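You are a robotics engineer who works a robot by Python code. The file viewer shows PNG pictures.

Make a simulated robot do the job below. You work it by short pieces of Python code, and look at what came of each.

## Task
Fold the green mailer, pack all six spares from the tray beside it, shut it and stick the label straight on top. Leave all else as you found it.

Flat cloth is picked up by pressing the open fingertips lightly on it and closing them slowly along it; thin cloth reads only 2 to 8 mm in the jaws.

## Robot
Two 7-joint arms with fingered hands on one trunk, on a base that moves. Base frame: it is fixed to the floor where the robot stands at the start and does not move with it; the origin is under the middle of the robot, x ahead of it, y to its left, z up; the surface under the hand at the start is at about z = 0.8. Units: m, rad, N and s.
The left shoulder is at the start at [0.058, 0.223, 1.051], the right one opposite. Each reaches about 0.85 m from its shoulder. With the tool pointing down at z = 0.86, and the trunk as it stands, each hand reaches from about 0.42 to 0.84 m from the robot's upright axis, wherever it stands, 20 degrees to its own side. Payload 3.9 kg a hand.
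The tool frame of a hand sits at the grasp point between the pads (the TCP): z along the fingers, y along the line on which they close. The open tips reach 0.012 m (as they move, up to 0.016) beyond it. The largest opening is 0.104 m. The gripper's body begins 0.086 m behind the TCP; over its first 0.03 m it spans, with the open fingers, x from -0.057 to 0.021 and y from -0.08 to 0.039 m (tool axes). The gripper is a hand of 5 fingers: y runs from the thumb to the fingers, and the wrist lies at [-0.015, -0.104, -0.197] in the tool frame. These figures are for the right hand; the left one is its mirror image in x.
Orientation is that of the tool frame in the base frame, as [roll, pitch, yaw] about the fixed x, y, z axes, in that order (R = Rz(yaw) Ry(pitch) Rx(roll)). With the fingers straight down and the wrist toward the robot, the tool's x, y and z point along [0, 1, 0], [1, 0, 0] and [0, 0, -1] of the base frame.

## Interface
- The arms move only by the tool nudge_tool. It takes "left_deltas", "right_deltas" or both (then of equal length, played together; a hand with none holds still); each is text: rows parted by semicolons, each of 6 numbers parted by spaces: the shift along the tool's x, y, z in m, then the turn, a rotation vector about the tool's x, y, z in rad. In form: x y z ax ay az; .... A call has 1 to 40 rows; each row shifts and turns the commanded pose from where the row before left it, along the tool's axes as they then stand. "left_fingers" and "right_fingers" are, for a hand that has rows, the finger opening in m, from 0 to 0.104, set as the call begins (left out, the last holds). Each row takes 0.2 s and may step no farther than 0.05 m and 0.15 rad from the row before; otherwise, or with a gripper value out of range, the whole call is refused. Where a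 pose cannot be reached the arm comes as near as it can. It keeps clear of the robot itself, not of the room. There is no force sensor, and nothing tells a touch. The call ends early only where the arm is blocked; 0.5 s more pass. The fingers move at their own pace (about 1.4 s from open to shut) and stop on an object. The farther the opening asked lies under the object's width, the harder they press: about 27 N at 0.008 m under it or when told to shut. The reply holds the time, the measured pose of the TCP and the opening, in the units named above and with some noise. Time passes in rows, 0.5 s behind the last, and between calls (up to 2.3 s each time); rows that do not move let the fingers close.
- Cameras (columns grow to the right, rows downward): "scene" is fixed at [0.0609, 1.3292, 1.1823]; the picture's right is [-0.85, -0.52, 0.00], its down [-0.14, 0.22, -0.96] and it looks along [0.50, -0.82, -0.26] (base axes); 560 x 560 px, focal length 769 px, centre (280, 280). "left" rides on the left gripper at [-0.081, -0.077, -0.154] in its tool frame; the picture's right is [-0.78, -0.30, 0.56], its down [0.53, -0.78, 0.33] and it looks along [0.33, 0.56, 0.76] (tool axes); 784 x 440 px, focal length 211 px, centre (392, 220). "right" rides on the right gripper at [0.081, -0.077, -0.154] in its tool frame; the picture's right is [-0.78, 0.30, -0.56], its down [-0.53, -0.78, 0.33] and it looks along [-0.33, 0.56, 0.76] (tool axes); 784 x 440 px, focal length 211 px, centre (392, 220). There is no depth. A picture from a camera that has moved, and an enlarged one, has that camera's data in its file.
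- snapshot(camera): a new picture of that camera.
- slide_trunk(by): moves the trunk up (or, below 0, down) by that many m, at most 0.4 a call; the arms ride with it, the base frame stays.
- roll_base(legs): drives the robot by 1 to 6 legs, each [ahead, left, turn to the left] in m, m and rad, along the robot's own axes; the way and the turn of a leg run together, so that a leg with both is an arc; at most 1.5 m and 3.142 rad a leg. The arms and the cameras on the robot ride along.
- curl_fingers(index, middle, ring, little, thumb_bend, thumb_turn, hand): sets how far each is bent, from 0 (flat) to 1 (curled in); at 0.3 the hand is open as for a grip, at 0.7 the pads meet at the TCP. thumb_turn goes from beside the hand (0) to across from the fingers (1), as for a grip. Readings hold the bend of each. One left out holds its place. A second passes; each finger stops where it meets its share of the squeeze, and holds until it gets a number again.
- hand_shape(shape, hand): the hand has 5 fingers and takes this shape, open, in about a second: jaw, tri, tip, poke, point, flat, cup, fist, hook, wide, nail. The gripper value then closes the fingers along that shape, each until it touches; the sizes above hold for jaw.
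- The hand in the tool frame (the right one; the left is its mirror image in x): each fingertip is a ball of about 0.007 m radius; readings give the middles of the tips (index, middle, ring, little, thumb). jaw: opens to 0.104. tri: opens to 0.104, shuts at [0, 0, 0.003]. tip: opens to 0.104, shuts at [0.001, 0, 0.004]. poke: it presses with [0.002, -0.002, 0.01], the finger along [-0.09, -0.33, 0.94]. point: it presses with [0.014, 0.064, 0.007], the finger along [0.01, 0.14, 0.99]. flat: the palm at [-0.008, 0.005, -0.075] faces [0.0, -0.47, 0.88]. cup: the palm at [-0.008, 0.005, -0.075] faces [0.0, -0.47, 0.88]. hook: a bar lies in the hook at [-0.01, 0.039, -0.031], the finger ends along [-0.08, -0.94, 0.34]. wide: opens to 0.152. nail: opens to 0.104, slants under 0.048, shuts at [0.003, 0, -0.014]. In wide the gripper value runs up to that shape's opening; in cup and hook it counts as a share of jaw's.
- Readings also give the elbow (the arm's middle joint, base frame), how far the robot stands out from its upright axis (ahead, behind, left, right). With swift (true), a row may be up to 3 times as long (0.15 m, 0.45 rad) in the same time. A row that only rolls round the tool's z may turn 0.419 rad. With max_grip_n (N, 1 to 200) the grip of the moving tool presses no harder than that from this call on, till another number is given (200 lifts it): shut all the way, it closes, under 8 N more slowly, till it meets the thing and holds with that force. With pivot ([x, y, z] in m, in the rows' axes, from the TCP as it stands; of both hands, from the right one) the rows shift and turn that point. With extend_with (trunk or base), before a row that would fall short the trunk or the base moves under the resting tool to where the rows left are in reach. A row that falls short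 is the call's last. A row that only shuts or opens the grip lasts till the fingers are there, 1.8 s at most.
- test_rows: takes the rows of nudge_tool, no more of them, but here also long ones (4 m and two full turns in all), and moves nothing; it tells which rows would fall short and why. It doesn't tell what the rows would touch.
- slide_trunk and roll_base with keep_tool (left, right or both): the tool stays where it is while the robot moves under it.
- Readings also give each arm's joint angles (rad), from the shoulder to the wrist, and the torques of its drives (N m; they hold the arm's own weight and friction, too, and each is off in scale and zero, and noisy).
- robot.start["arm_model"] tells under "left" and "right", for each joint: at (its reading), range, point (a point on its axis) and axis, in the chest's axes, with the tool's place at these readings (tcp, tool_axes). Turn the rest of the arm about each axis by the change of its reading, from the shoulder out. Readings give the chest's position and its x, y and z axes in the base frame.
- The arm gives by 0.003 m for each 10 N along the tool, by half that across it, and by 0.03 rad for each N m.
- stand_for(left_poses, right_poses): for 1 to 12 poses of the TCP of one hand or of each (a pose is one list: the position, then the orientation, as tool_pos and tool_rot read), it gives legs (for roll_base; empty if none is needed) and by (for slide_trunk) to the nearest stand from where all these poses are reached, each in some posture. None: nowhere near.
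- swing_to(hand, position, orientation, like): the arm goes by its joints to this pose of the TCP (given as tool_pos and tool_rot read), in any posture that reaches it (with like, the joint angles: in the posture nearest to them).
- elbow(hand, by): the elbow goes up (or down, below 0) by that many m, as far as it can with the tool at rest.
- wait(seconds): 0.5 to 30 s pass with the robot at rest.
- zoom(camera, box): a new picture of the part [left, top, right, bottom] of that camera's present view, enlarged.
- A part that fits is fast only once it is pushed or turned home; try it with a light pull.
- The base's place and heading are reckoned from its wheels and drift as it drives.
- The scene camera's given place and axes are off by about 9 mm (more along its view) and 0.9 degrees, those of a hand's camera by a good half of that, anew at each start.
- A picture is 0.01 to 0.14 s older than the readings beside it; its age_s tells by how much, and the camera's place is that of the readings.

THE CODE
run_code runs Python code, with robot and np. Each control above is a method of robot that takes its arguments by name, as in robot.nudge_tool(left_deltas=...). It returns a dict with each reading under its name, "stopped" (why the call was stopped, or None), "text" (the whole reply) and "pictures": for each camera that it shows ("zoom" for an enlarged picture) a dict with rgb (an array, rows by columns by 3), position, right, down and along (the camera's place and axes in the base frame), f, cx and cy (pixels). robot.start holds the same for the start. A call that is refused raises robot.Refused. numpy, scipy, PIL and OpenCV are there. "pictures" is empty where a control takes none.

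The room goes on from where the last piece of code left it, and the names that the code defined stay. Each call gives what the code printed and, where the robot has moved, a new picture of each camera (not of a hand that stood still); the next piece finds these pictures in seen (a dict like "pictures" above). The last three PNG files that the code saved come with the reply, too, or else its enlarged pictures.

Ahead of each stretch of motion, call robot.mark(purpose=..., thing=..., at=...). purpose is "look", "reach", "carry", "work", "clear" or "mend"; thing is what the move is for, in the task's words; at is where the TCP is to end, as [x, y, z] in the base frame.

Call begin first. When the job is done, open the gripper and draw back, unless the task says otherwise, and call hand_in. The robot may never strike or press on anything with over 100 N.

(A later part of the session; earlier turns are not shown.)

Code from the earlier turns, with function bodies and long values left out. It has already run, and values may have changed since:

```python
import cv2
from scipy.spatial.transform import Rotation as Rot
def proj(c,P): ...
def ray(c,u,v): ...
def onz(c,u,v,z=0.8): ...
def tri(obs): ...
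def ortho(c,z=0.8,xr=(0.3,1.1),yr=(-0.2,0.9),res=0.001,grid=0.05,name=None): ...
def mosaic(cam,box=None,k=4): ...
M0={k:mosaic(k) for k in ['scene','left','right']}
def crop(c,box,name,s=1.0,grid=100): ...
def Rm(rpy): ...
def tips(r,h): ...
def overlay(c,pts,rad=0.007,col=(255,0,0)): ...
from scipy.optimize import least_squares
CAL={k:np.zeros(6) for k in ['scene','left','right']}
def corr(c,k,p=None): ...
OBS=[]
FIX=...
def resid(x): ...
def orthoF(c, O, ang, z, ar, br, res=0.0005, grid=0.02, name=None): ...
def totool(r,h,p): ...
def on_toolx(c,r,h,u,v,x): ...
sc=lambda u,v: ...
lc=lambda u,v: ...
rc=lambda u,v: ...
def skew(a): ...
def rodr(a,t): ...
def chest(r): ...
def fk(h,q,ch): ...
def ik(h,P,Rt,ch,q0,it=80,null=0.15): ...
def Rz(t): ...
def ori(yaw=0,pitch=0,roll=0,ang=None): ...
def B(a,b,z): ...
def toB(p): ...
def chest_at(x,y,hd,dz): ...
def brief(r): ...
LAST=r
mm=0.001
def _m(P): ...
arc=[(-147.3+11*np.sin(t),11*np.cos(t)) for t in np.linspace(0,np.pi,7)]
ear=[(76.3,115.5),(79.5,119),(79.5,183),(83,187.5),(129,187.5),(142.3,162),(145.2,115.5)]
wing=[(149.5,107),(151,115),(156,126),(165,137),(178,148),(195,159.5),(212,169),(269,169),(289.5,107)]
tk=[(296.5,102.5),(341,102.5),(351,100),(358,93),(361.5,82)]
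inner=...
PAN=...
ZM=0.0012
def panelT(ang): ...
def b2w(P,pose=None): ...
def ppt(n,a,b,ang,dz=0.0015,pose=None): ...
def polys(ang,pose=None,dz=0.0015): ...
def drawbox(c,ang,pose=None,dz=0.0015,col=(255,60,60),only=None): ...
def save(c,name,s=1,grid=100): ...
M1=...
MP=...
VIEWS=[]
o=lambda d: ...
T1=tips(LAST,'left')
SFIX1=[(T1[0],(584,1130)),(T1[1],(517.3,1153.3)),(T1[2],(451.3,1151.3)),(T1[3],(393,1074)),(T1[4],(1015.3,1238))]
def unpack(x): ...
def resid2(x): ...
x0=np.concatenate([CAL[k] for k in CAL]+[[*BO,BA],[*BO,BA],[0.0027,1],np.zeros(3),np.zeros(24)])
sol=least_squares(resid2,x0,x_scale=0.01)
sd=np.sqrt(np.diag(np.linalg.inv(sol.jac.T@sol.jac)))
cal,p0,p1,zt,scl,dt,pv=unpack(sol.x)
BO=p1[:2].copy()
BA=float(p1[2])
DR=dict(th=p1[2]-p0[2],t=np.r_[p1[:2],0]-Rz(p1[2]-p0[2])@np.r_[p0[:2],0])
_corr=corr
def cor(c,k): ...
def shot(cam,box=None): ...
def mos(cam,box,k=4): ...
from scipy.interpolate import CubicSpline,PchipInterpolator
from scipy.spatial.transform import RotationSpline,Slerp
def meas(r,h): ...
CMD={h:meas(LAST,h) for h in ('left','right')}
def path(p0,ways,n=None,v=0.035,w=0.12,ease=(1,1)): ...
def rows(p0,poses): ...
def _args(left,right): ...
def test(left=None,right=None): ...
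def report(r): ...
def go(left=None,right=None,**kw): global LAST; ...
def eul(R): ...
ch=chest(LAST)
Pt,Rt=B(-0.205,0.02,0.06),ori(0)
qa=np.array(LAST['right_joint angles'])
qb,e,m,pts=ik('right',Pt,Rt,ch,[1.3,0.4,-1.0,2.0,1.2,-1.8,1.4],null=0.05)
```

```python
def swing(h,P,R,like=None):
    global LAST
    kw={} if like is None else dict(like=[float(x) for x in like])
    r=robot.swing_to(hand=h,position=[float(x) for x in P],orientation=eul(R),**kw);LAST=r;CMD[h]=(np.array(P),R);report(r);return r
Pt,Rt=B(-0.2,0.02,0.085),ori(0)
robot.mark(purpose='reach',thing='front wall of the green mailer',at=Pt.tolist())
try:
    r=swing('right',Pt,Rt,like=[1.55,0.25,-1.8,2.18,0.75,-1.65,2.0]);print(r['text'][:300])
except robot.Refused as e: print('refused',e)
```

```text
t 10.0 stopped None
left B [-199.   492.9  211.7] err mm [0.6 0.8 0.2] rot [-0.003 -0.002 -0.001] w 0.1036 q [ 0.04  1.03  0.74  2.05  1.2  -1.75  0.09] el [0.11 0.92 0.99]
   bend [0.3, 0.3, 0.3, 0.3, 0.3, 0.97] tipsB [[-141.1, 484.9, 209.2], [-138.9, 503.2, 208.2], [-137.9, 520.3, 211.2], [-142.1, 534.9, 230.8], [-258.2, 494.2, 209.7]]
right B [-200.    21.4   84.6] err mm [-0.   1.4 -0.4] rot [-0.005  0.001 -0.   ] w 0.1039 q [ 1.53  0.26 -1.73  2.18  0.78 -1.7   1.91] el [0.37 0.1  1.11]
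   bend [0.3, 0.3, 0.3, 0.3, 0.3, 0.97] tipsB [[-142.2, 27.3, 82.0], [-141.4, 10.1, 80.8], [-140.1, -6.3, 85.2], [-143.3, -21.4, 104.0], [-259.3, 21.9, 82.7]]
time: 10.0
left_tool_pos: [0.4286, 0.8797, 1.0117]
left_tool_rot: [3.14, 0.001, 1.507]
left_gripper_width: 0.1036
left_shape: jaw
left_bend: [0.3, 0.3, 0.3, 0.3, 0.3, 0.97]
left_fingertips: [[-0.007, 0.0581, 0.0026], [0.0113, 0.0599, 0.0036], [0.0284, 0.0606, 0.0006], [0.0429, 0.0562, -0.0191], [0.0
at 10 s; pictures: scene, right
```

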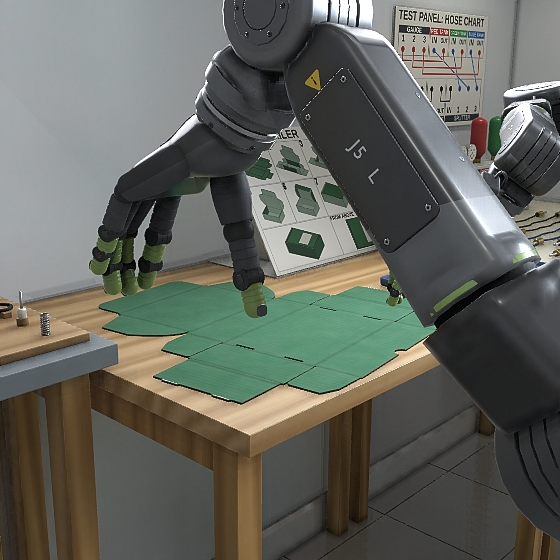

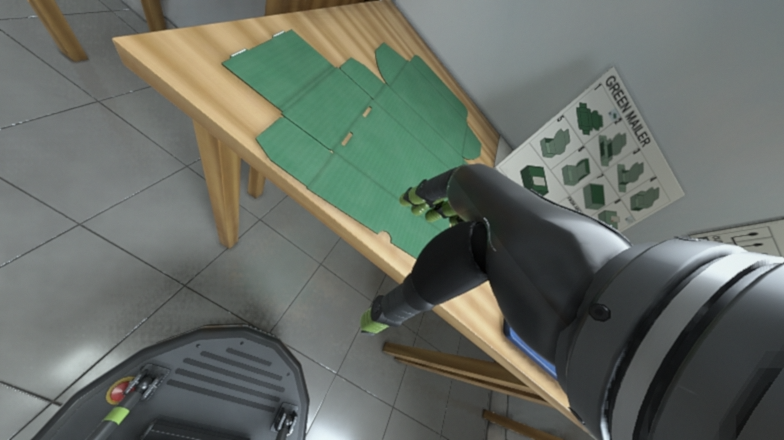

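```python
PL=path(CMD['left'],[(B(-0.08,0.25,0.14),ori(-50)),(B(-0.015,0.06,0.06),ori(-90)),(B(-0.015,0.048,0.022),ori(-90))],v=0.04)
PL+=path(PL[-1],[(B(-0.015,0.048,0.0105),ori(-90))],n=3)
PR=path(CMD['right'],[(B(-0.2,-0.025,0.04),ori(0)),(B(-0.2,-0.025,0.017),ori(0))],n=10)
print(len(PL));t=test(PL,PR)
if 'every row is in reach' in t['text']:
    robot.mark(purpose='reach',thing='green mailer',at=PL[-1][0].tolist())
    r=go(PL,PR,right_fingers=0.06);print(r['right_fingertips'],r['left_fingertips'],r['left_joint torques'])
    test([CMD['left']],[CMD['right']])
```

```text
19
every row is in reach
left fingertips at the last pose, as now bent (base frame): [[0.583, 0.368, 0.81], [0.6, 0.366, 0.809], [0.617, 0.364, 0.813], [0.632, 0.367, 0.832], [0.595, 0.484, 0.811]]
right fingertips at the last pose, as now bent (base frame): [[0.462, 0.366, 0.814], [0.462, 0.349, 0.813], [0.462, 0.332, 0.817], [0.459, 0.317, 0.836], [0.345, 0.365, 0.815]]
t 14.8 stopped None
left B [-12.9  47.5  13.8] err mm [ 2.1 -0.5  3.3] rot [-0.012  0.004 -0.002] w 0.1035 q [ 0.97  0.24 -0.72  1.14  1.26 -1.43 -1.02] el [0.35 0.68 0.96]
   bend [0.3, 0.3, 0.3, 0.3, 0.3, 0.97] tipsB [[-19.8, -10.7, 11.8], [-1.5, -12.4, 10.9], [15.6, -13.1, 14.0], [30.0, -8.4, 33.7], [-12.9, 106.7, 11.2]]
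right B [-199.   -25.2   16. ] err mm [ 1.  -0.2 -1. ] rot [-0.005  0.002 -0.   ] w 0.06 q [ 1.44  0.4  -1.89  2.22  0.57 -1.59  1.93] el [0.35 0.06 1.08]
   bend [0.47, 0.47, 0.47, 0.47, 0.47, 1.0] tipsB [[-162.6, -19.7, 12.4], [-161.5, -35.9, 12.0], [-161.6, -52.3, 16.3], [-158.8, -67.0, 28.4], [-236.8, -24.8, 13.2]]
EXTRA ["left joints allow a turn about the tool's z of: [0.698, -2.793]", "right joints allow a turn about the tool's z of: [1.222, -1.396]"]
[[0.0055, 0.0364, 0.0038], [-0.0107, 0.0375, 0.0042], [-0.0271, 0.0374, -0.0002], [-0.0418, 0.0402, -0.0123], [0.0004, -0.0378, 0.0026]] [[-0.007, 0.0581, 0.0026], [0.0113, 0.0599, 0.0036], [0.0284, 0.0606, 0.0006], [0.0429, 0.0562, -0.0191], [0.0002, -0.0592, 0.0019]] [15.14, -0.33, 2.76, 4.51, 0.22, 0.2, 0.0]
every row is in reach
left fingertips at the last pose, as now bent (base frame): [[0.583, 0.368, 0.81], [0.6, 0.366, 0.809], [0.617, 0.364, 0.813], [0.632, 0.367, 0.832], [0.595, 0.484, 0.811]]
right fingertips at the last pose, as now bent (base frame): [[0.441, 0.367, 0.813], [0.44, 0.35, 0.813], [0.44, 0.334, 0.817], [0.442, 0.319, 0.829], [0.366, 0.364, 0.814]]
at 15 s; pictures: scene, right, left
```

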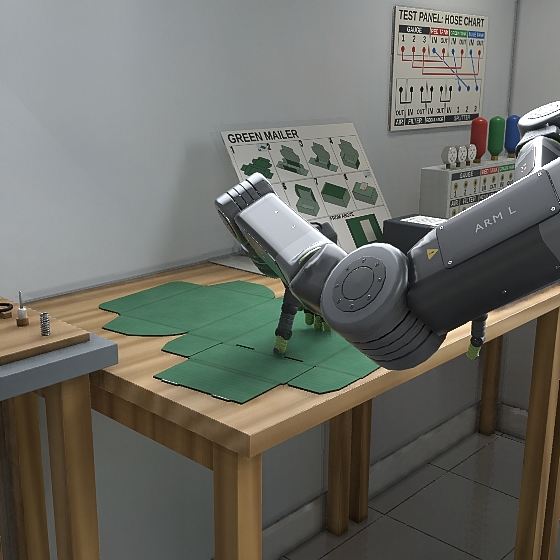

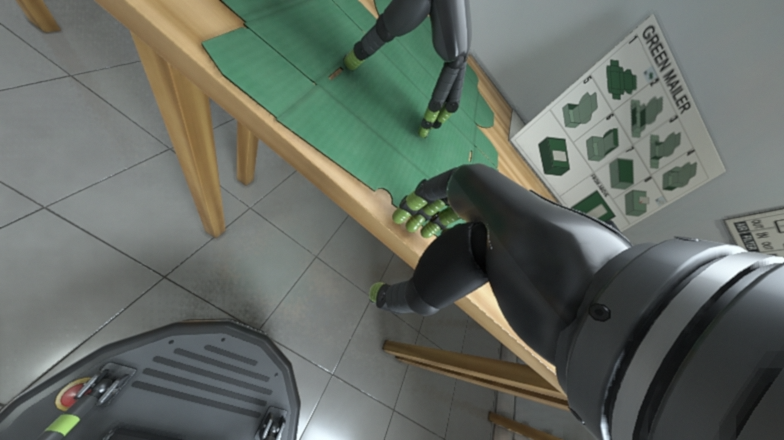

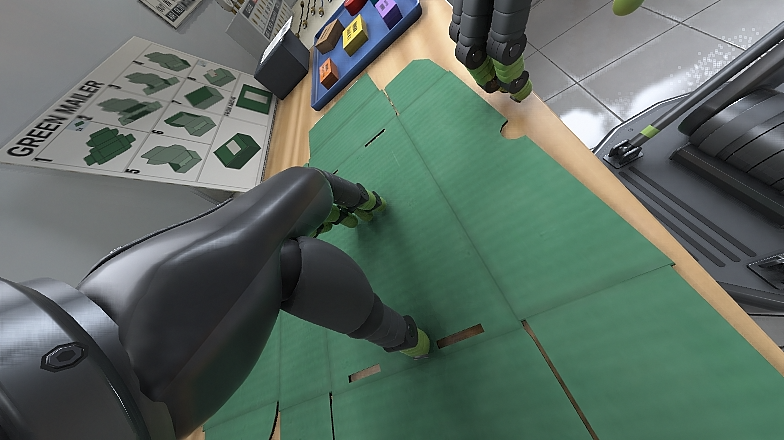

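```python
c=shot('left',[430,40,570,119]);save(drawbox(overlay(c,tips(LAST,'right')),{}),'a.png',1.5)
c=shot('right',[360,170,500,249]);save(drawbox(overlay(c,tips(LAST,'right')),{}),'b.png',1.5)
```

```text
at 15 s; pictures: a.png, b.png
```

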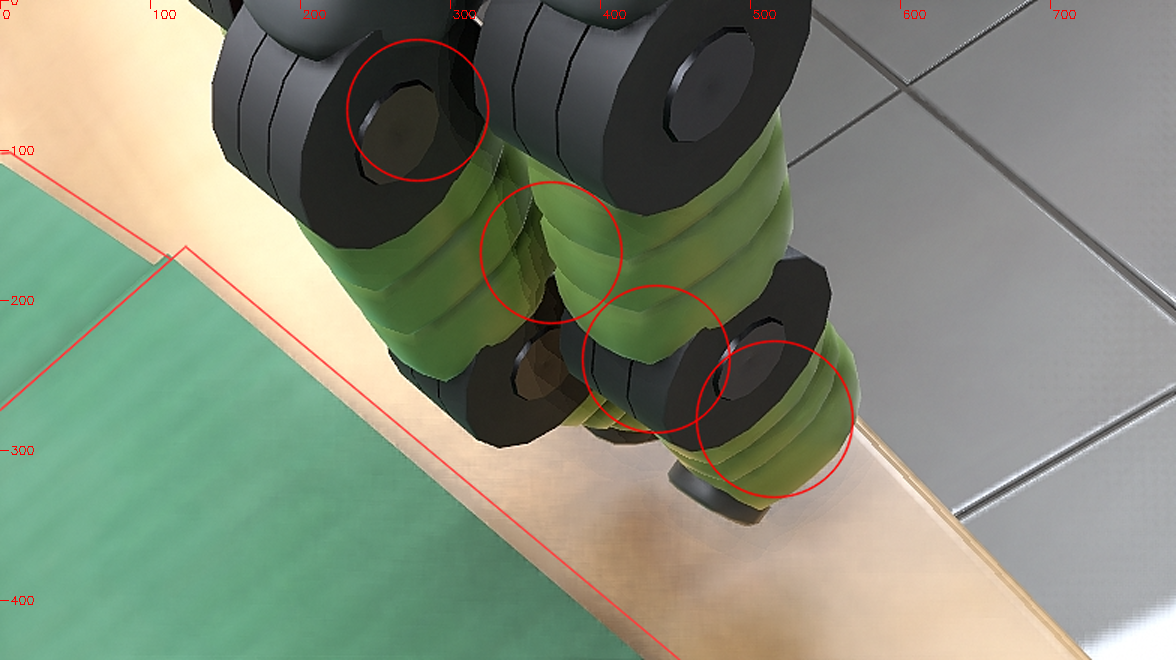

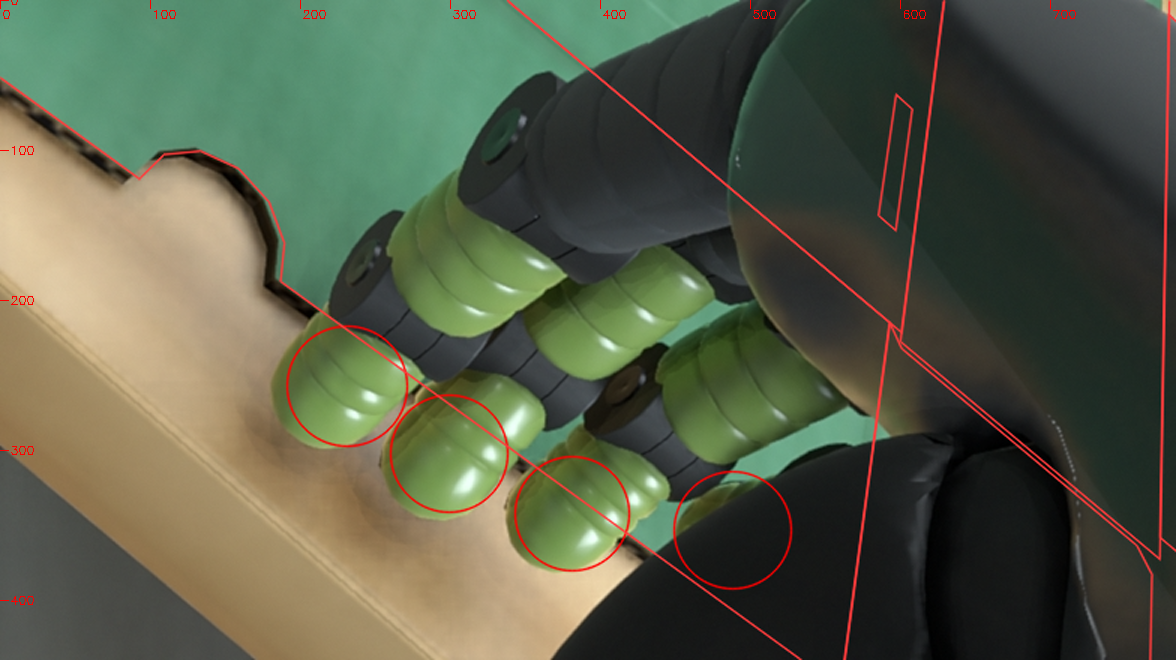

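```python
def fw(th,r=0.068):
    t=np.radians(th);return (B(-0.0763-r*np.cos(t)-0.045,-0.025,0.0015+r*np.sin(t)+0.0105),ori(0))
PR=[(B(-0.198,-0.025,0.0135),ori(0)),(B(-0.195,-0.025,0.012),ori(0)),(B(-0.192,-0.025,0.012),ori(0)),fw(0),fw(0),fw(2),fw(6),fw(12),fw(19),fw(25),fw(28)]
robot.mark(purpose='work',thing='front wall of the green mailer',at=PR[-1][0].tolist())
r=go(right=PR)
c=shot('left',[392,0,700,173]);save(drawbox(c,{'F':28}),'a.png',1.5)
```

```text
t 17.5 stopped None
left B [-12.9  47.6  14. ] err mm [ 2.1 -0.4  3.5] rot [-0.015  0.005 -0.002] w 0.1039 q [ 0.97  0.24 -0.72  1.14  1.26 -1.43 -1.02] el [0.36 0.68 0.96]
   bend [0.3, 0.3, 0.3, 0.3, 0.3, 0.97] tipsB [[-19.8, -10.6, 12.2], [-1.5, -12.3, 11.3], [15.6, -13.0, 14.4], [30.0, -8.2, 34.1], [-12.9, 106.7, 11.2]]
right B [-181.7  -26.1   44.7] err mm [-0.4 -1.1  0.8] rot [-0.006  0.001 -0.002] w 0.06 q [ 1.5   0.41 -1.83  2.2   0.65 -1.57  1.87] el [0.35 0.06 1.1 ]
   bend [0.47, 0.47, 0.47, 0.47, 0.47, 1.0] tipsB [[-145.3, -20.5, 41.1], [-144.2, -36.7, 40.7], [-144.3, -53.1, 45.1], [-141.5, -67.8, 57.2], [-219.5, -25.8, 41.9]]
EXTRA ["right joints allow a turn about the tool's z of: [1.222, -1.222]"]
at 18 s; pictures: scene, right, a.png
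```

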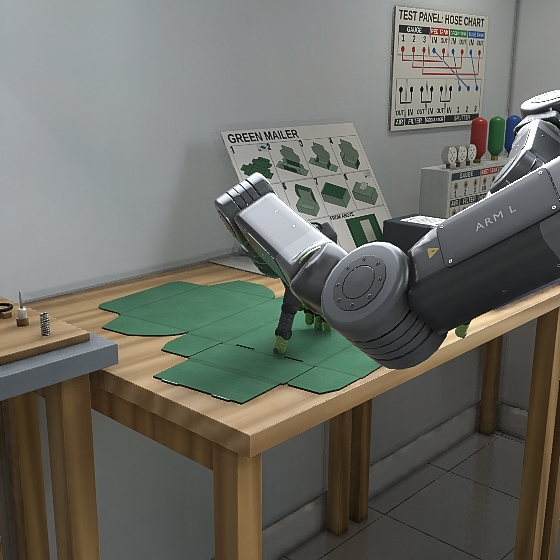

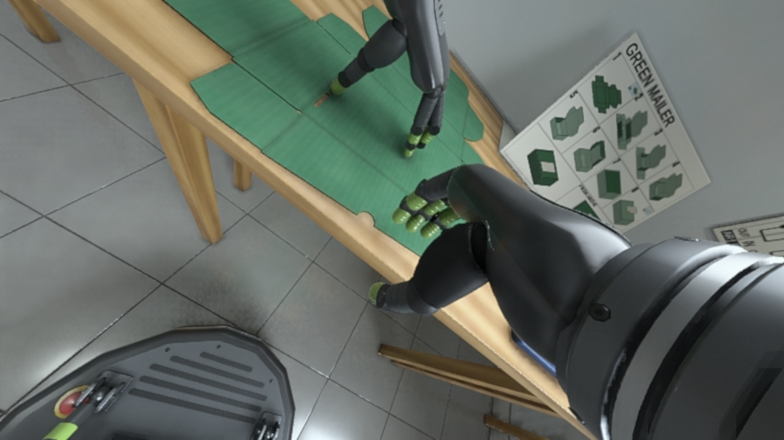

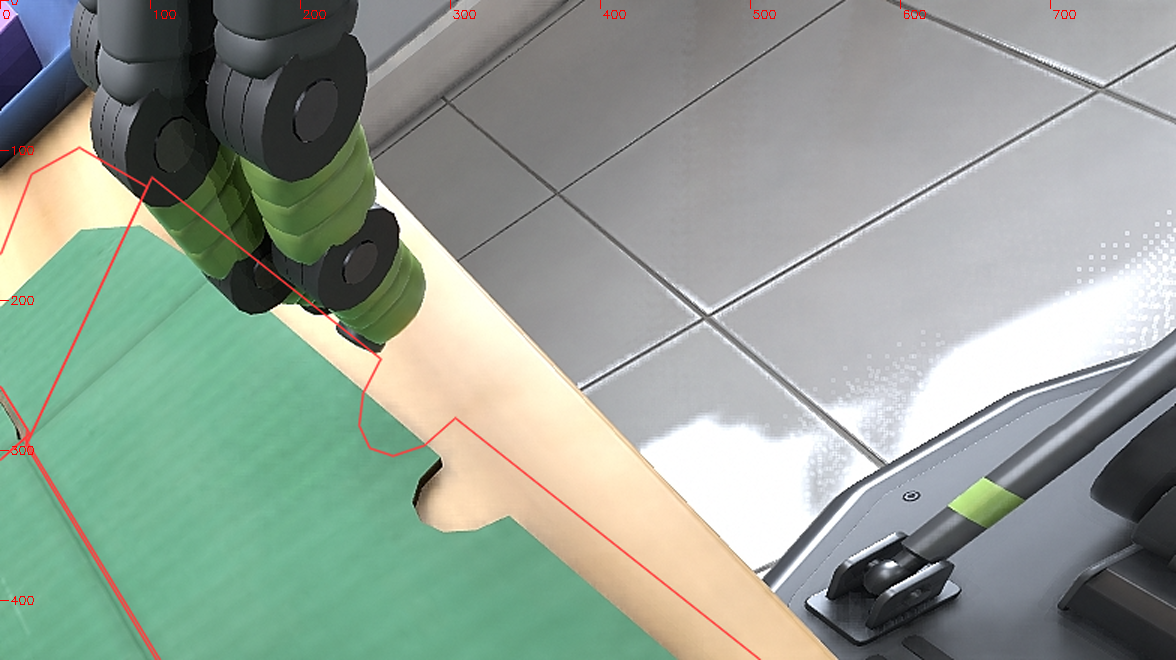

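```python
c=mos('left',[392,0,784,330],4);save(drawbox(c,{}),'a.png',0.9)
c=shot('scene',[270,340,390,460]);save(drawbox(c,{}),'b.png',1.5)
c=mos('right',[180,40,572,260],4);save(drawbox(c,{}),'c.png',0.9)
```

```text
at 18 s; pictures: a.png, b.png, c.png
```

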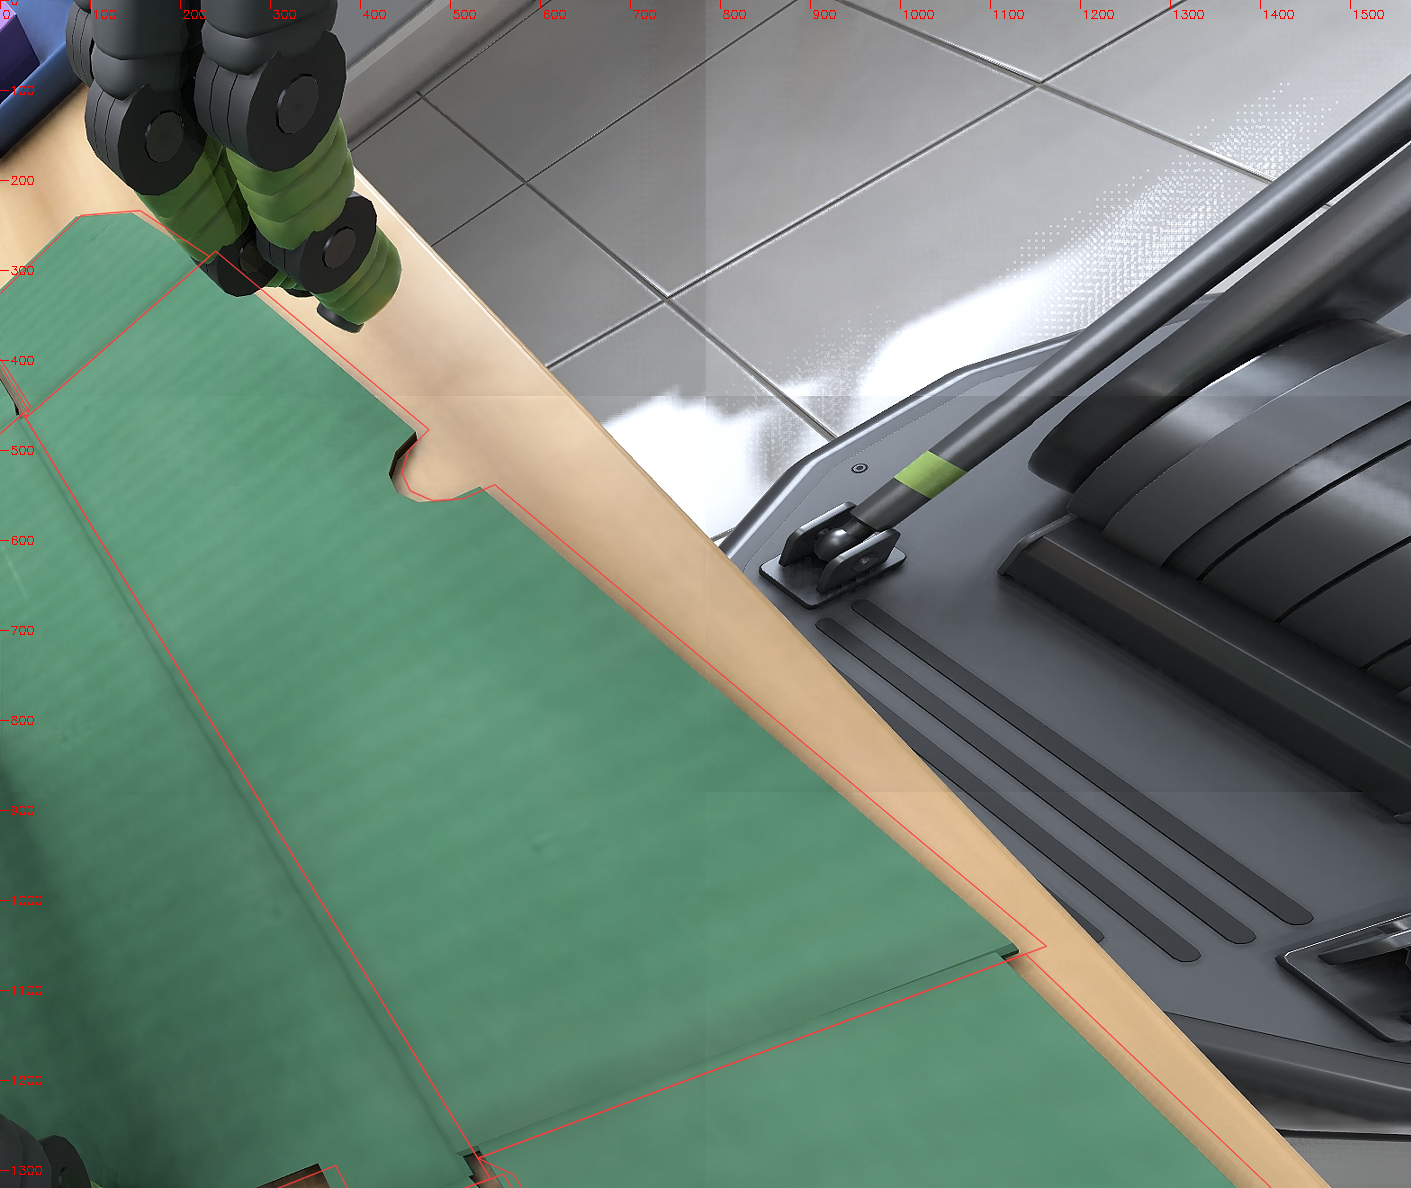

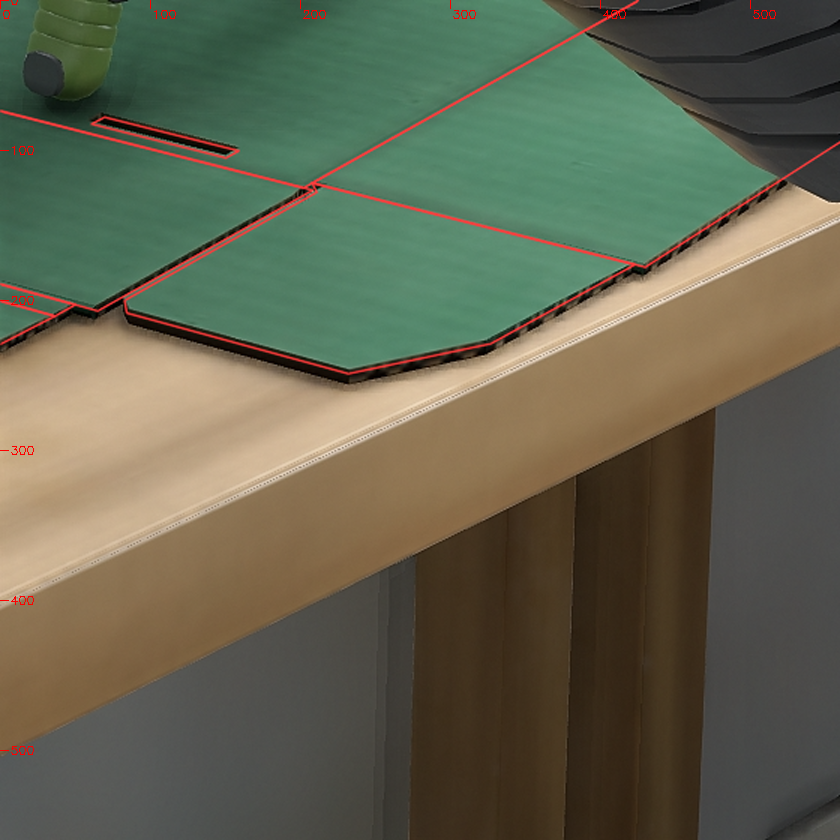

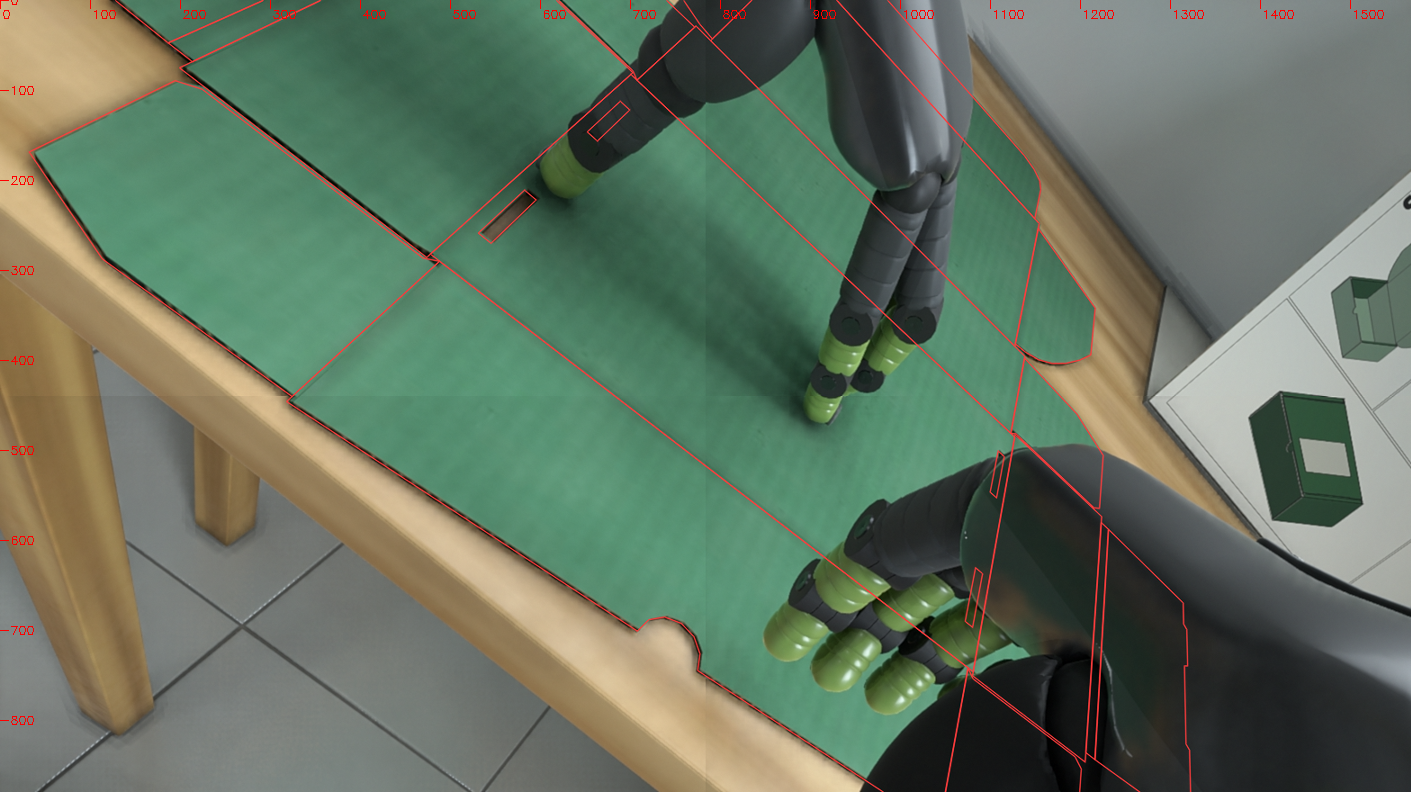

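```python
for n,uv,x in [('idx pip',(851,327),-0.016),('idx dip',(830,383),-0.014),('mid pip',(916,322),0.002),('mid dip',(868,377),0.003),('idx mcp',(925,190),-0.01)]:
    print(n,on_toolx(c,LAST,'left',uv[0]/0.9,uv[1]/0.9,x))
# hand model, right hand; left = mirror in x
MCP=np.array([[0.008,0.028,-0.078],[-0.010,0.033,-0.080],[-0.026,0.030,-0.080],[-0.040,0.023,-0.082]])
LNK=np.array([[0.0453,0.026,0.0158],[0.048,0.028,0.0165],[0.046,0.026,0.016],[0.036,0.021,0.015]])
CMC=np.array([0.0,-0.031,-0.086]);LT=np.array([0.0365,0.034,0.0225])
JAWO=np.array([[0.0059,0.0578,0.0029],[-0.0113,0.0586,0.0041],[-0.0281,0.0594,0.0002],[-0.0428,0.0568,-0.0192],[0.0005,-0.0593,0.0016]])
JAWS=np.array([[0.006,0.007,0.004],[-0.011,0.007,0.004],[-0.027,0.008,0],[-0.042,0.01,-0.012],[0,-0.008,0.003]])
def jaw(w): return JAWS+(JAWO-JAWS)*w/0.104
def chain(base,tip,L,side):
    d=tip-base;D=np.linalg.norm(d);e=d/D
    n=np.cross(e,[1.,0,0])*side;n/=np.linalg.norm(n)
    best=None
    for f in np.linspace(0,1.8,91):
        an=np.array([0,f,1.7*f]);v=np.stack([np.cos(an),-np.sin(an)],1)*L[:,None];s=v.sum(0)
        er=abs(np.linalg.norm(s)-D)
        if best is None or er<best[0]: best=(er,v,s)
    _,v,s=best;t=-np.arctan2(s[1],s[0]);Rr=np.array([[np.cos(t),-np.sin(t)],[np.sin(t),np.cos(t)]])
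    c2=np.cumsum(v@Rr.T,0)*D/np.linalg.norm(s)
    return [base]+[base+a*e+b*n for a,b in c2]
_HC={}
def handspheres(tp,h):
    key=(tuple(np.round(np.ravel(tp),4)),h)
    if key in _HC: return _HC[key]
    tp=np.array(tp,float);out=[];lab=[]
    def cap(a,b,r0,r1,l,step=0.004):
        a,b=np.array(a,float),np.array(b,float);k=max(2,int(np.linalg.norm(b-a)/step)+1)
        for s in np.linspace(0,1,k): out.append([*(a+(b-a)*s),r0+(r1-r0)*s]);lab.append(l)
    for i,nm in enumerate(['index','middle','ring','little']):
        J=chain(MCP[i],tp[i],LNK[i],1)
        cap(J[0],J[1],.010,.0095,nm+'1');cap(J[1],J[2],.009,.0085,nm+'2');cap(J[2],J[3],.008,.0078,nm+'3')
        cap(MCP[i]+[0,-0.004,-0.003],[MCP[i][0]*0.7-0.003,-0.045,-0.115],.013,.018,'palm',0.008)
    J=chain(CMC,tp[4],LT,-1)
    cap(J[0],J[1],.016,.013,'thumb1');cap(J[1],J[2],.011,.010,'thumb2');cap(J[2],J[3],.009,.008,'thumb3')
    cap([-0.015,-0.052,-0.128],[-0.015,-0.075,-0.158],.033,.04,'flange',0.01);cap([-0.015,-0.104,-0.197],[-0.015,-0.105,-0.198],.058,.058,'wrist')
    cap([0.088,-0.085,-0.168],[0.04,-0.08,-0.16],.028,.02,'camera',0.012)
    out=np.array(out)
    if h=='left': out[:,0]*=-1
    _HC[key]=(out,np.array(lab));return _HC[key]
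def rt(r,h):
    t=np.array(r[h+'_fingertips']).copy()
    if h=='left': t[:,0]*=-1
    return t
def wsph(pose,tp,h):
    s,l=handspheres(tp,h);return s[:,:3]@pose[1].T+pose[0],s[:,3],l
def pdist(pts,n,ang,pose=None):
    """distance from world points to the slab of panel n (surface), and side (+ = inner face)"""
    R,t=panelT(ang)[n];O,A=(BO,BA) if pose is None else (pose[:2],pose[2])
    q=((pts-[O[0],O[1],0.8])@Rz(A)-t)@R
    P=np.array(PAN[n][2])*mm;a=P;b=np.roll(P,-1,0);ab=b-a
    x=q[:,None,:2]-a[None];s=np.clip((x*ab).sum(-1)/(ab*ab).sum(-1),0,1);de=np.linalg.norm(x-s[...,None]*ab,axis=-1).min(1)
    yy=q[:,1:2];cr=((a[:,1]>yy)!=(b[:,1]>yy))&(q[:,0:1]<ab[:,0]*(yy-a[:,1])/np.where(ab[:,1]==0,1e-9,ab[:,1])+a[:,0])
    de[cr.sum(1)%2==1]=0
    dz=np.maximum(np.abs(q[:,2]-ZM)-0.0015,0)
    return np.hypot(de,dz),np.sign(q[:,2]-ZM)
def clear(pose,tp,h,ang,bp=None,thr=0.008,pans=None):
    p,rad,l=wsph(pose,tp,h);res=[]
    for n in (pans or PAN):
        d,sd=pdist(p,n,ang,bp);d=d-rad;i=d.argmin()
        if d[i]<thr: res.append('%s:%s%s %.1f'%(n,l[i],'+' if sd[i]>0 else '-',d[i]*1000))
    d=tabled(p)-rad;i=d.argmin()
    if d[i]<thr: res.append('table:%s %.1f'%(l[i],d[i]*1000))
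    return res
def o2n(p): return Rz(DR['th'])@np.array(p)+DR['t']
TC=o2n([0.4942,0.7101,0.8]);TE=o2n([0.3417,-0.0293,0.8]);tu=(TC-TE)/np.linalg.norm(TC-TE);tn=np.array([tu[1],-tu[0],0]);TA=np.arctan2(tn[1],tn[0])
def tabled(p):
    a=-(p-TC)@tn;b=(p-TC)@tu;z=p[:,2]-0.8
    v=np.stack([a,b,z],1);return np.where((v>0).any(1),np.linalg.norm(np.maximum(v,0),axis=1),v.max(1))
print(TC,np.degrees(TA),'centre depth',(np.r_[BO,0.8]-TC)@tn,'from left edge',(np.r_[BO,0.8]-TC)@tu)
def drawhand(c,pose,tp,h,col=(255,255,0)):
    p,rad,l=wsph(pose,tp,h);d=dict(c);im=c['rgb'].copy()
    for q,r_ in list(zip(p,rad))[::2]:
        z=(q-c['position'])@c['along']
        if z>0.05:
            u=proj(c,q)
            if np.abs(u).max()<5000: cv2.circle(im,(int(u[0]),int(u[1])),int(r_*c['f']/z),col,1,cv2.LINE_AA)
    d['rgb']=im;return d
save(drawhand(c,meas(LAST,'left'),rt(LAST,'left'),'left'),'a.png',0.8)
# table edge check
print(toB(onz(c,0,221/0.9,0.8)),toB(onz(c,700/0.9,735/0.9,0.8)),(onz(c,0,190/0.9,0.8)-TC)@tn)
```

```text
idx pip [-0.016   0.0443 -0.0347]
idx dip [-0.014   0.0534 -0.0112]
mid pip [ 0.002   0.0634 -0.0417]
mid dip [ 0.003   0.0662 -0.0122]
idx mcp [-0.01    0.0336 -0.0792]
[0.4962 0.7044 0.8   ] -11.868270658114604 centre depth 0.1732639026496917 from left edge -0.29704940023758986
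[-0.1471  0.18    0.    ] [-0.164  -0.0206  0.    ] 0.005087343180817962
at 18 s; pictures: a.png
```

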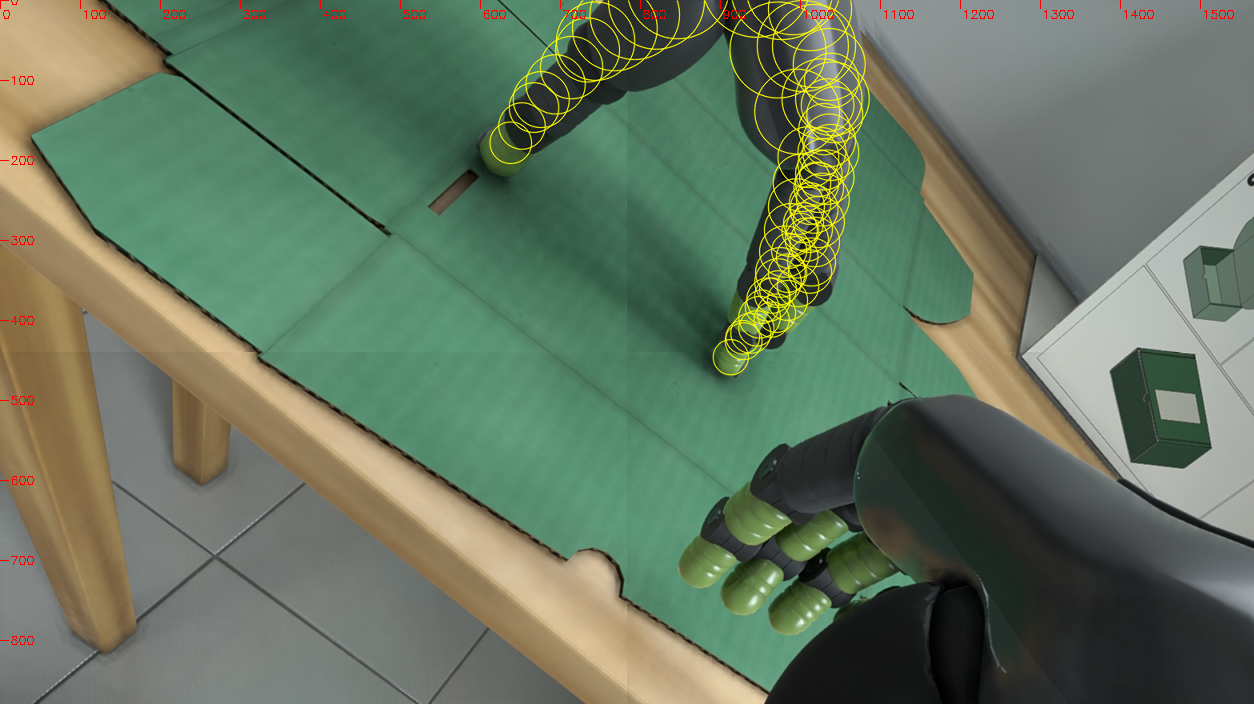

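```python
MCP[1]=[-0.010,0.036,-0.083];LNK[1]=[0.050,0.030,0.017];MCP[2]=[-0.026,0.031,-0.081];LNK[2]=[0.047,0.028,0.016];_HC.clear()
def shape(h,s):
    global LAST
    r=robot.hand_shape(shape=s,hand=h);LAST=r;print(h,s,r['stopped'],r[h+'_fingertips'],r[h+'_bend'],r[h+'_gripper_width']);return r
robot.mark(purpose='mend',thing='front wall of the green mailer',at=CMD['right'][0].tolist())
r=shape('right','flat');report(r)
FLAT=rt(r,'right')
c=shot('left');save(drawhand(c,meas(LAST,'right'),FLAT,'right'),'a.png',1.6)
c=shot('right');save(c,'b.png',1.6)
```

```text
right flat None [[0.0107, 0.0918, -0.0197], [-0.0102, 0.1026, -0.0157], [-0.0318, 0.0954, -0.0206], [-0.0542, 0.074, -0.0323], [0.0458, 0.0529, -0.0467]] [0.05, 0.02, 0.03, 0.05, 0.34, 0.19] 0.096
t 18.4 stopped None
left B [-12.9  47.6  14. ] err mm [ 2.1 -0.4  3.5] rot [-0.015  0.005 -0.002] w 0.1039 q [ 0.97  0.24 -0.72  1.14  1.26 -1.43 -1.02] el [0.36 0.68 0.96]
   bend [0.3, 0.3, 0.3, 0.3, 0.3, 0.97] tipsB [[-19.8, -10.6, 12.2], [-1.5, -12.3, 11.3], [15.6, -13.0, 14.4], [30.0, -8.2, 34.1], [-12.9, 106.7, 11.2]]
right B [-181.6  -26.2   44.7] err mm [-0.3 -1.2  0.8] rot [-0.003  0.001  0.001] w 0.096 q [ 1.5   0.41 -1.83  2.2   0.65 -1.57  1.87] el [0.35 0.06 1.1 ]
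   bend [0.05, 0.02, 0.03, 0.05, 0.34, 0.19] tipsB [[-89.9, -15.6, 64.6], [-79.1, -36.5, 60.7], [-86.3, -58.1, 65.5], [-107.7, -80.5, 77.1], [-128.8, 19.5, 91.6]]
at 18 s; pictures: scene, right, a.png, b.png
```

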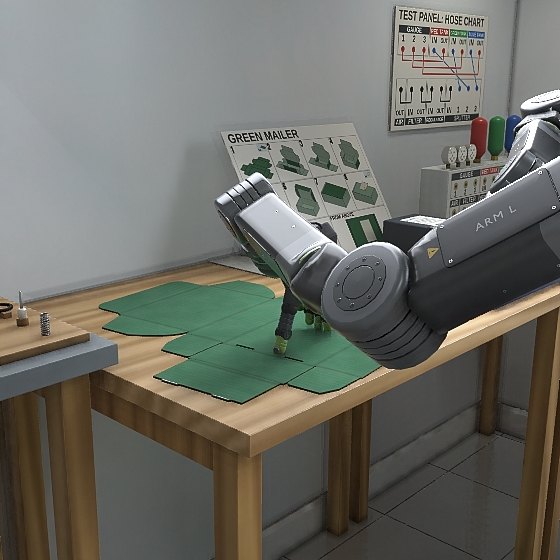

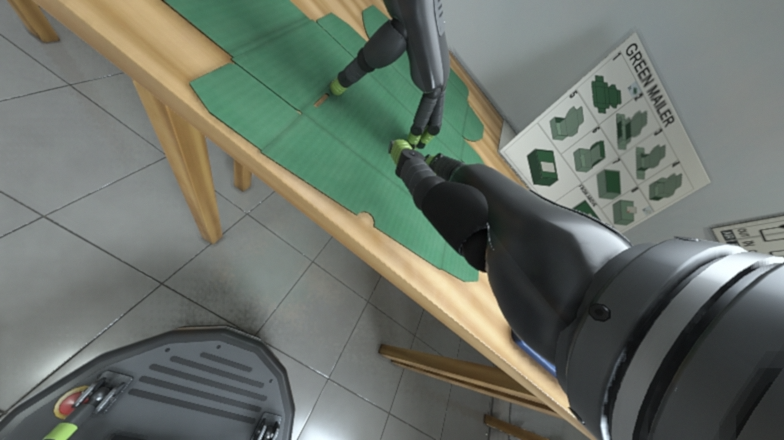

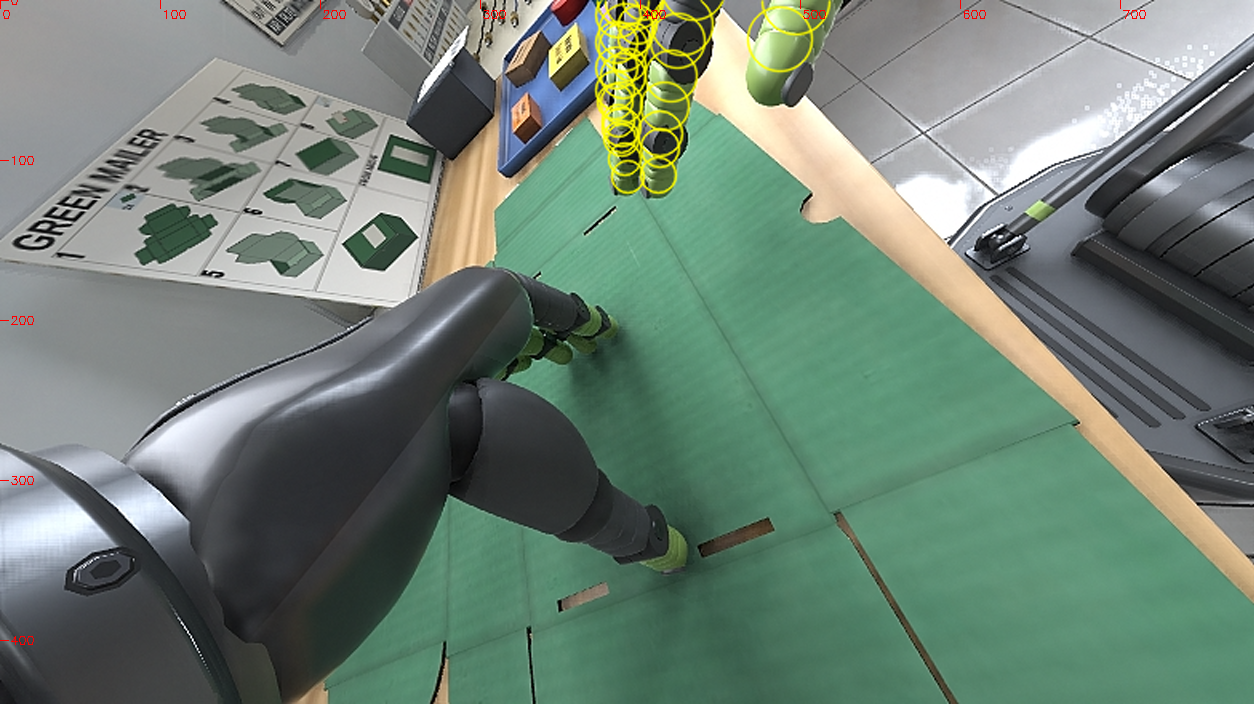

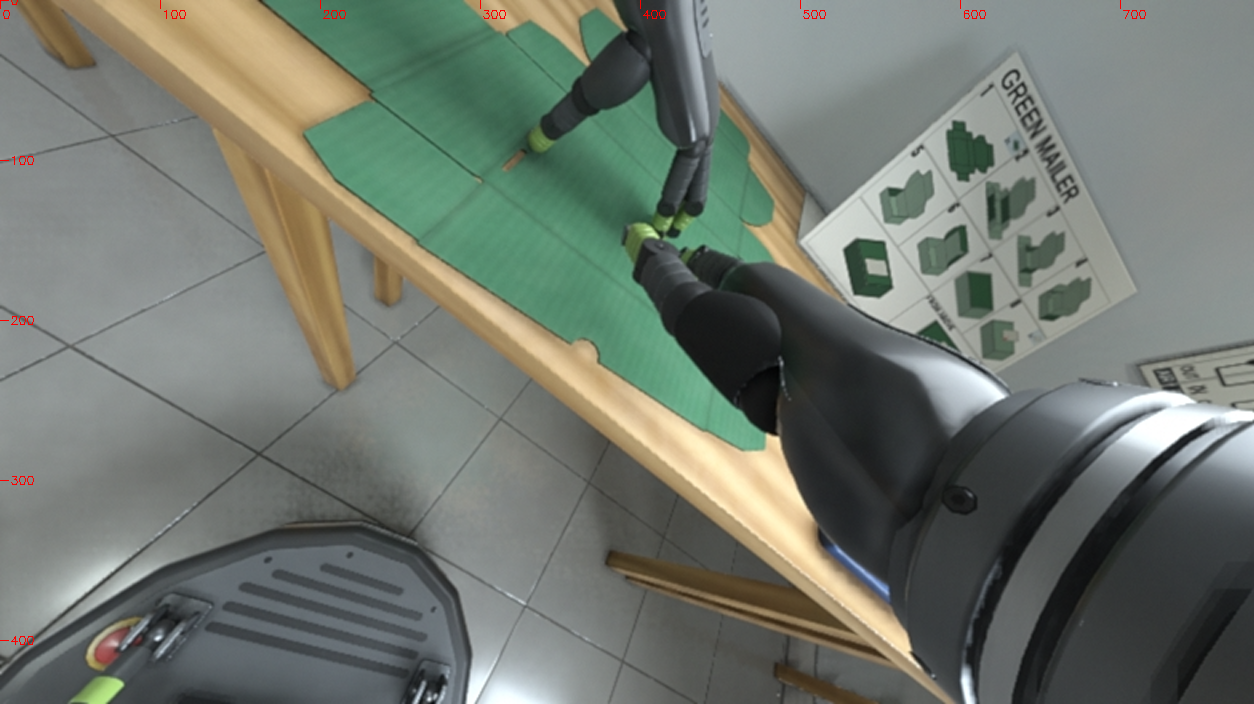

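```python
def bytip(P,R,tip,h='right'):
    t=np.array(tip,float)
    if h=='left': t=t*[-1,1,1]
    return (np.asarray(P)-R@t,R)
def carry(pose,bp0,bp1):
    Z=Rz(bp1[2]-bp0[2]);return (Z@(pose[0]-[bp0[0],bp0[1],0])+[bp1[0],bp1[1],0],Z@pose[1])
def Bp(bp,a,b,z): return b2w([a,b,z],bp)
def track(h,poses,q=None,ch=None,pr=True):
    q=np.array(LAST[h+'_joint angles']) if q is None else q;ch=chest(LAST) if ch is None else ch
    worst=9;em=0
    for P,R in poses:
        q,e,m,pts=ik(h,P,R,ch,q,it=25,null=0.03);worst=min(worst,m);em=max(em,e)
    if pr: print(h,'ik err %.4f margin %.2f'%(em,worst),'q',q.round(2),'elbow',pts[3].round(2),'wrist',pts[5].round(2))
    return q
bp0=np.r_[BO,BA];bp1=np.r_[BO-0.056*tn[:2],TA]
MID=np.array([-0.0102,0.104,-0.0175])
PL=path(CMD['left'],[carry(CMD['left'],bp0,bp1)],n=10)
Rr=ori(35,0,0,TA)
PR=path(CMD['right'],[bytip(Bp(bp1,-0.125,-0.03,0.05),ori(25,0,0,TA),MID),bytip(Bp(bp1,-0.178,-0.03,0.01),Rr,MID)],n=10)
q=track('right',PR);track('right',[bytip(Bp(bp1,-0.17,-0.03,-0.025),Rr,MID)],q);track('left',PL)
for i,p in enumerate(PR):
    s=(i+1)/10;print(i,clear(p,FLAT,'right',{},bp0+(bp1-bp0)*s,thr=0.012))
t=test(PL,PR+[bytip(Bp(bp1,-0.17,-0.03,-0.025),Rr,MID)])
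```

```text
right ik err 0.0076 margin 0.01 q [ 1.07  0.5  -1.91  2.5   0.14 -1.65  1.56] elbow [0.3  0.03 0.98] wrist [0.18 0.31 0.99]
right ik err 0.0000 margin 0.10 q [ 0.96  0.55 -1.89  2.42  0.05 -1.54  1.49] elbow [0.27 0.02 0.96] wrist [0.19 0.31 0.95]
left ik err 0.0000 margin 0.59 q [ 1.04  0.43 -1.01  1.32  1.54 -1.34 -1.05] elbow [0.35 0.74 0.99] wrist [0.58 0.54 1.01]
0 []
1 []
2 []
3 []
4 []
5 []
6 []
7 []
8 []
9 []
every row is in reach
left fingertips at the last pose, as now bent (base frame): [[0.527, 0.383, 0.81], [0.544, 0.378, 0.809], [0.56, 0.374, 0.813], [0.576, 0.374, 0.832], [0.557, 0.496, 0.811]]
right fingertips at the last pose, as now bent (base frame): [[0.358, 0.41, 0.777], [0.377, 0.394, 0.773], [0.378, 0.372, 0.779], [0.366, 0.343, 0.789], [0.308, 0.427, 0.803]]
at 18 s; pictures: scene
```

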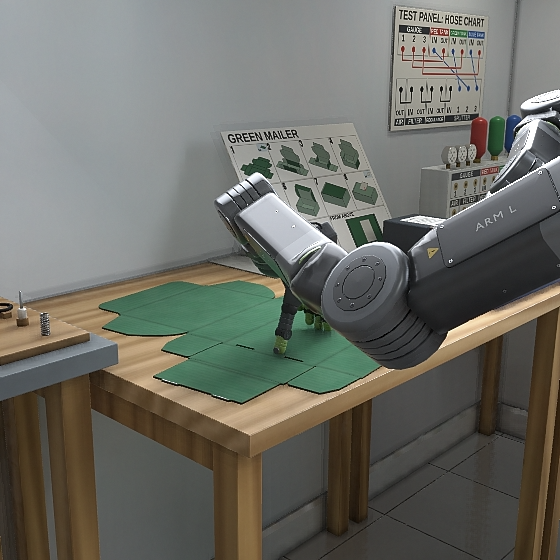

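```python
RING=np.array([-0.0318,0.0964,-0.0215])
Rr=ori(45,6,0,TA)
PR=path(CMD['right'],[bytip(Bp(bp1,-0.12,-0.07,0.052),ori(30,3,0,TA),RING),bytip(Bp(bp1,-0.172,-0.078,0.008),Rr,RING)],n=11)
q=track('right',PR);track('right',[bytip(Bp(bp1,-0.165,-0.078,-0.025),Rr,RING)],q)
for i,p in enumerate(PR):
    s=min(1,(i+1)/10);print(i,clear(p,FLAT,'right',{},bp0+(bp1-bp0)*s,thr=0.012))
t=robot.test_rows(**_args(PL,PR));print(t['text'][:60])
if 'every row is in reach' in t['text']:
    robot.mark(purpose='carry',thing='green mailer',at=PL[-1][0].tolist())
    BO,BA=bp1[:2].copy(),bp1[2]
    r=go(PL,PR);print(r['right_fingertips'])
    c=mos('right',[0,0,523,293],3);save(drawbox(c,{}),'a.png',0.9)
    c2=shot('scene',[100,260,420,460]);save(drawbox(c2,{}),'b.png',2)
```

```text
right ik err 0.0466 margin 0.01 q [ 0.8   0.87 -1.78  2.5  -0.11 -1.26  1.21] elbow [ 0.19 -0.06  0.98] wrist [0.18 0.24 0.95]
right ik err 0.0000 margin 0.08 q [ 0.71  0.87 -1.74  2.44 -0.16 -1.16  1.19] elbow [ 0.18 -0.06  0.96] wrist [0.18 0.24 0.93]
0 []
1 []
2 []
3 []
4 []
5 []
6 []
7 []
8 []
9 []
10 []
right hand would fall short: row 6, 7, 8, 9 (row 6: joint 4
at 18 s; pictures: scene
```

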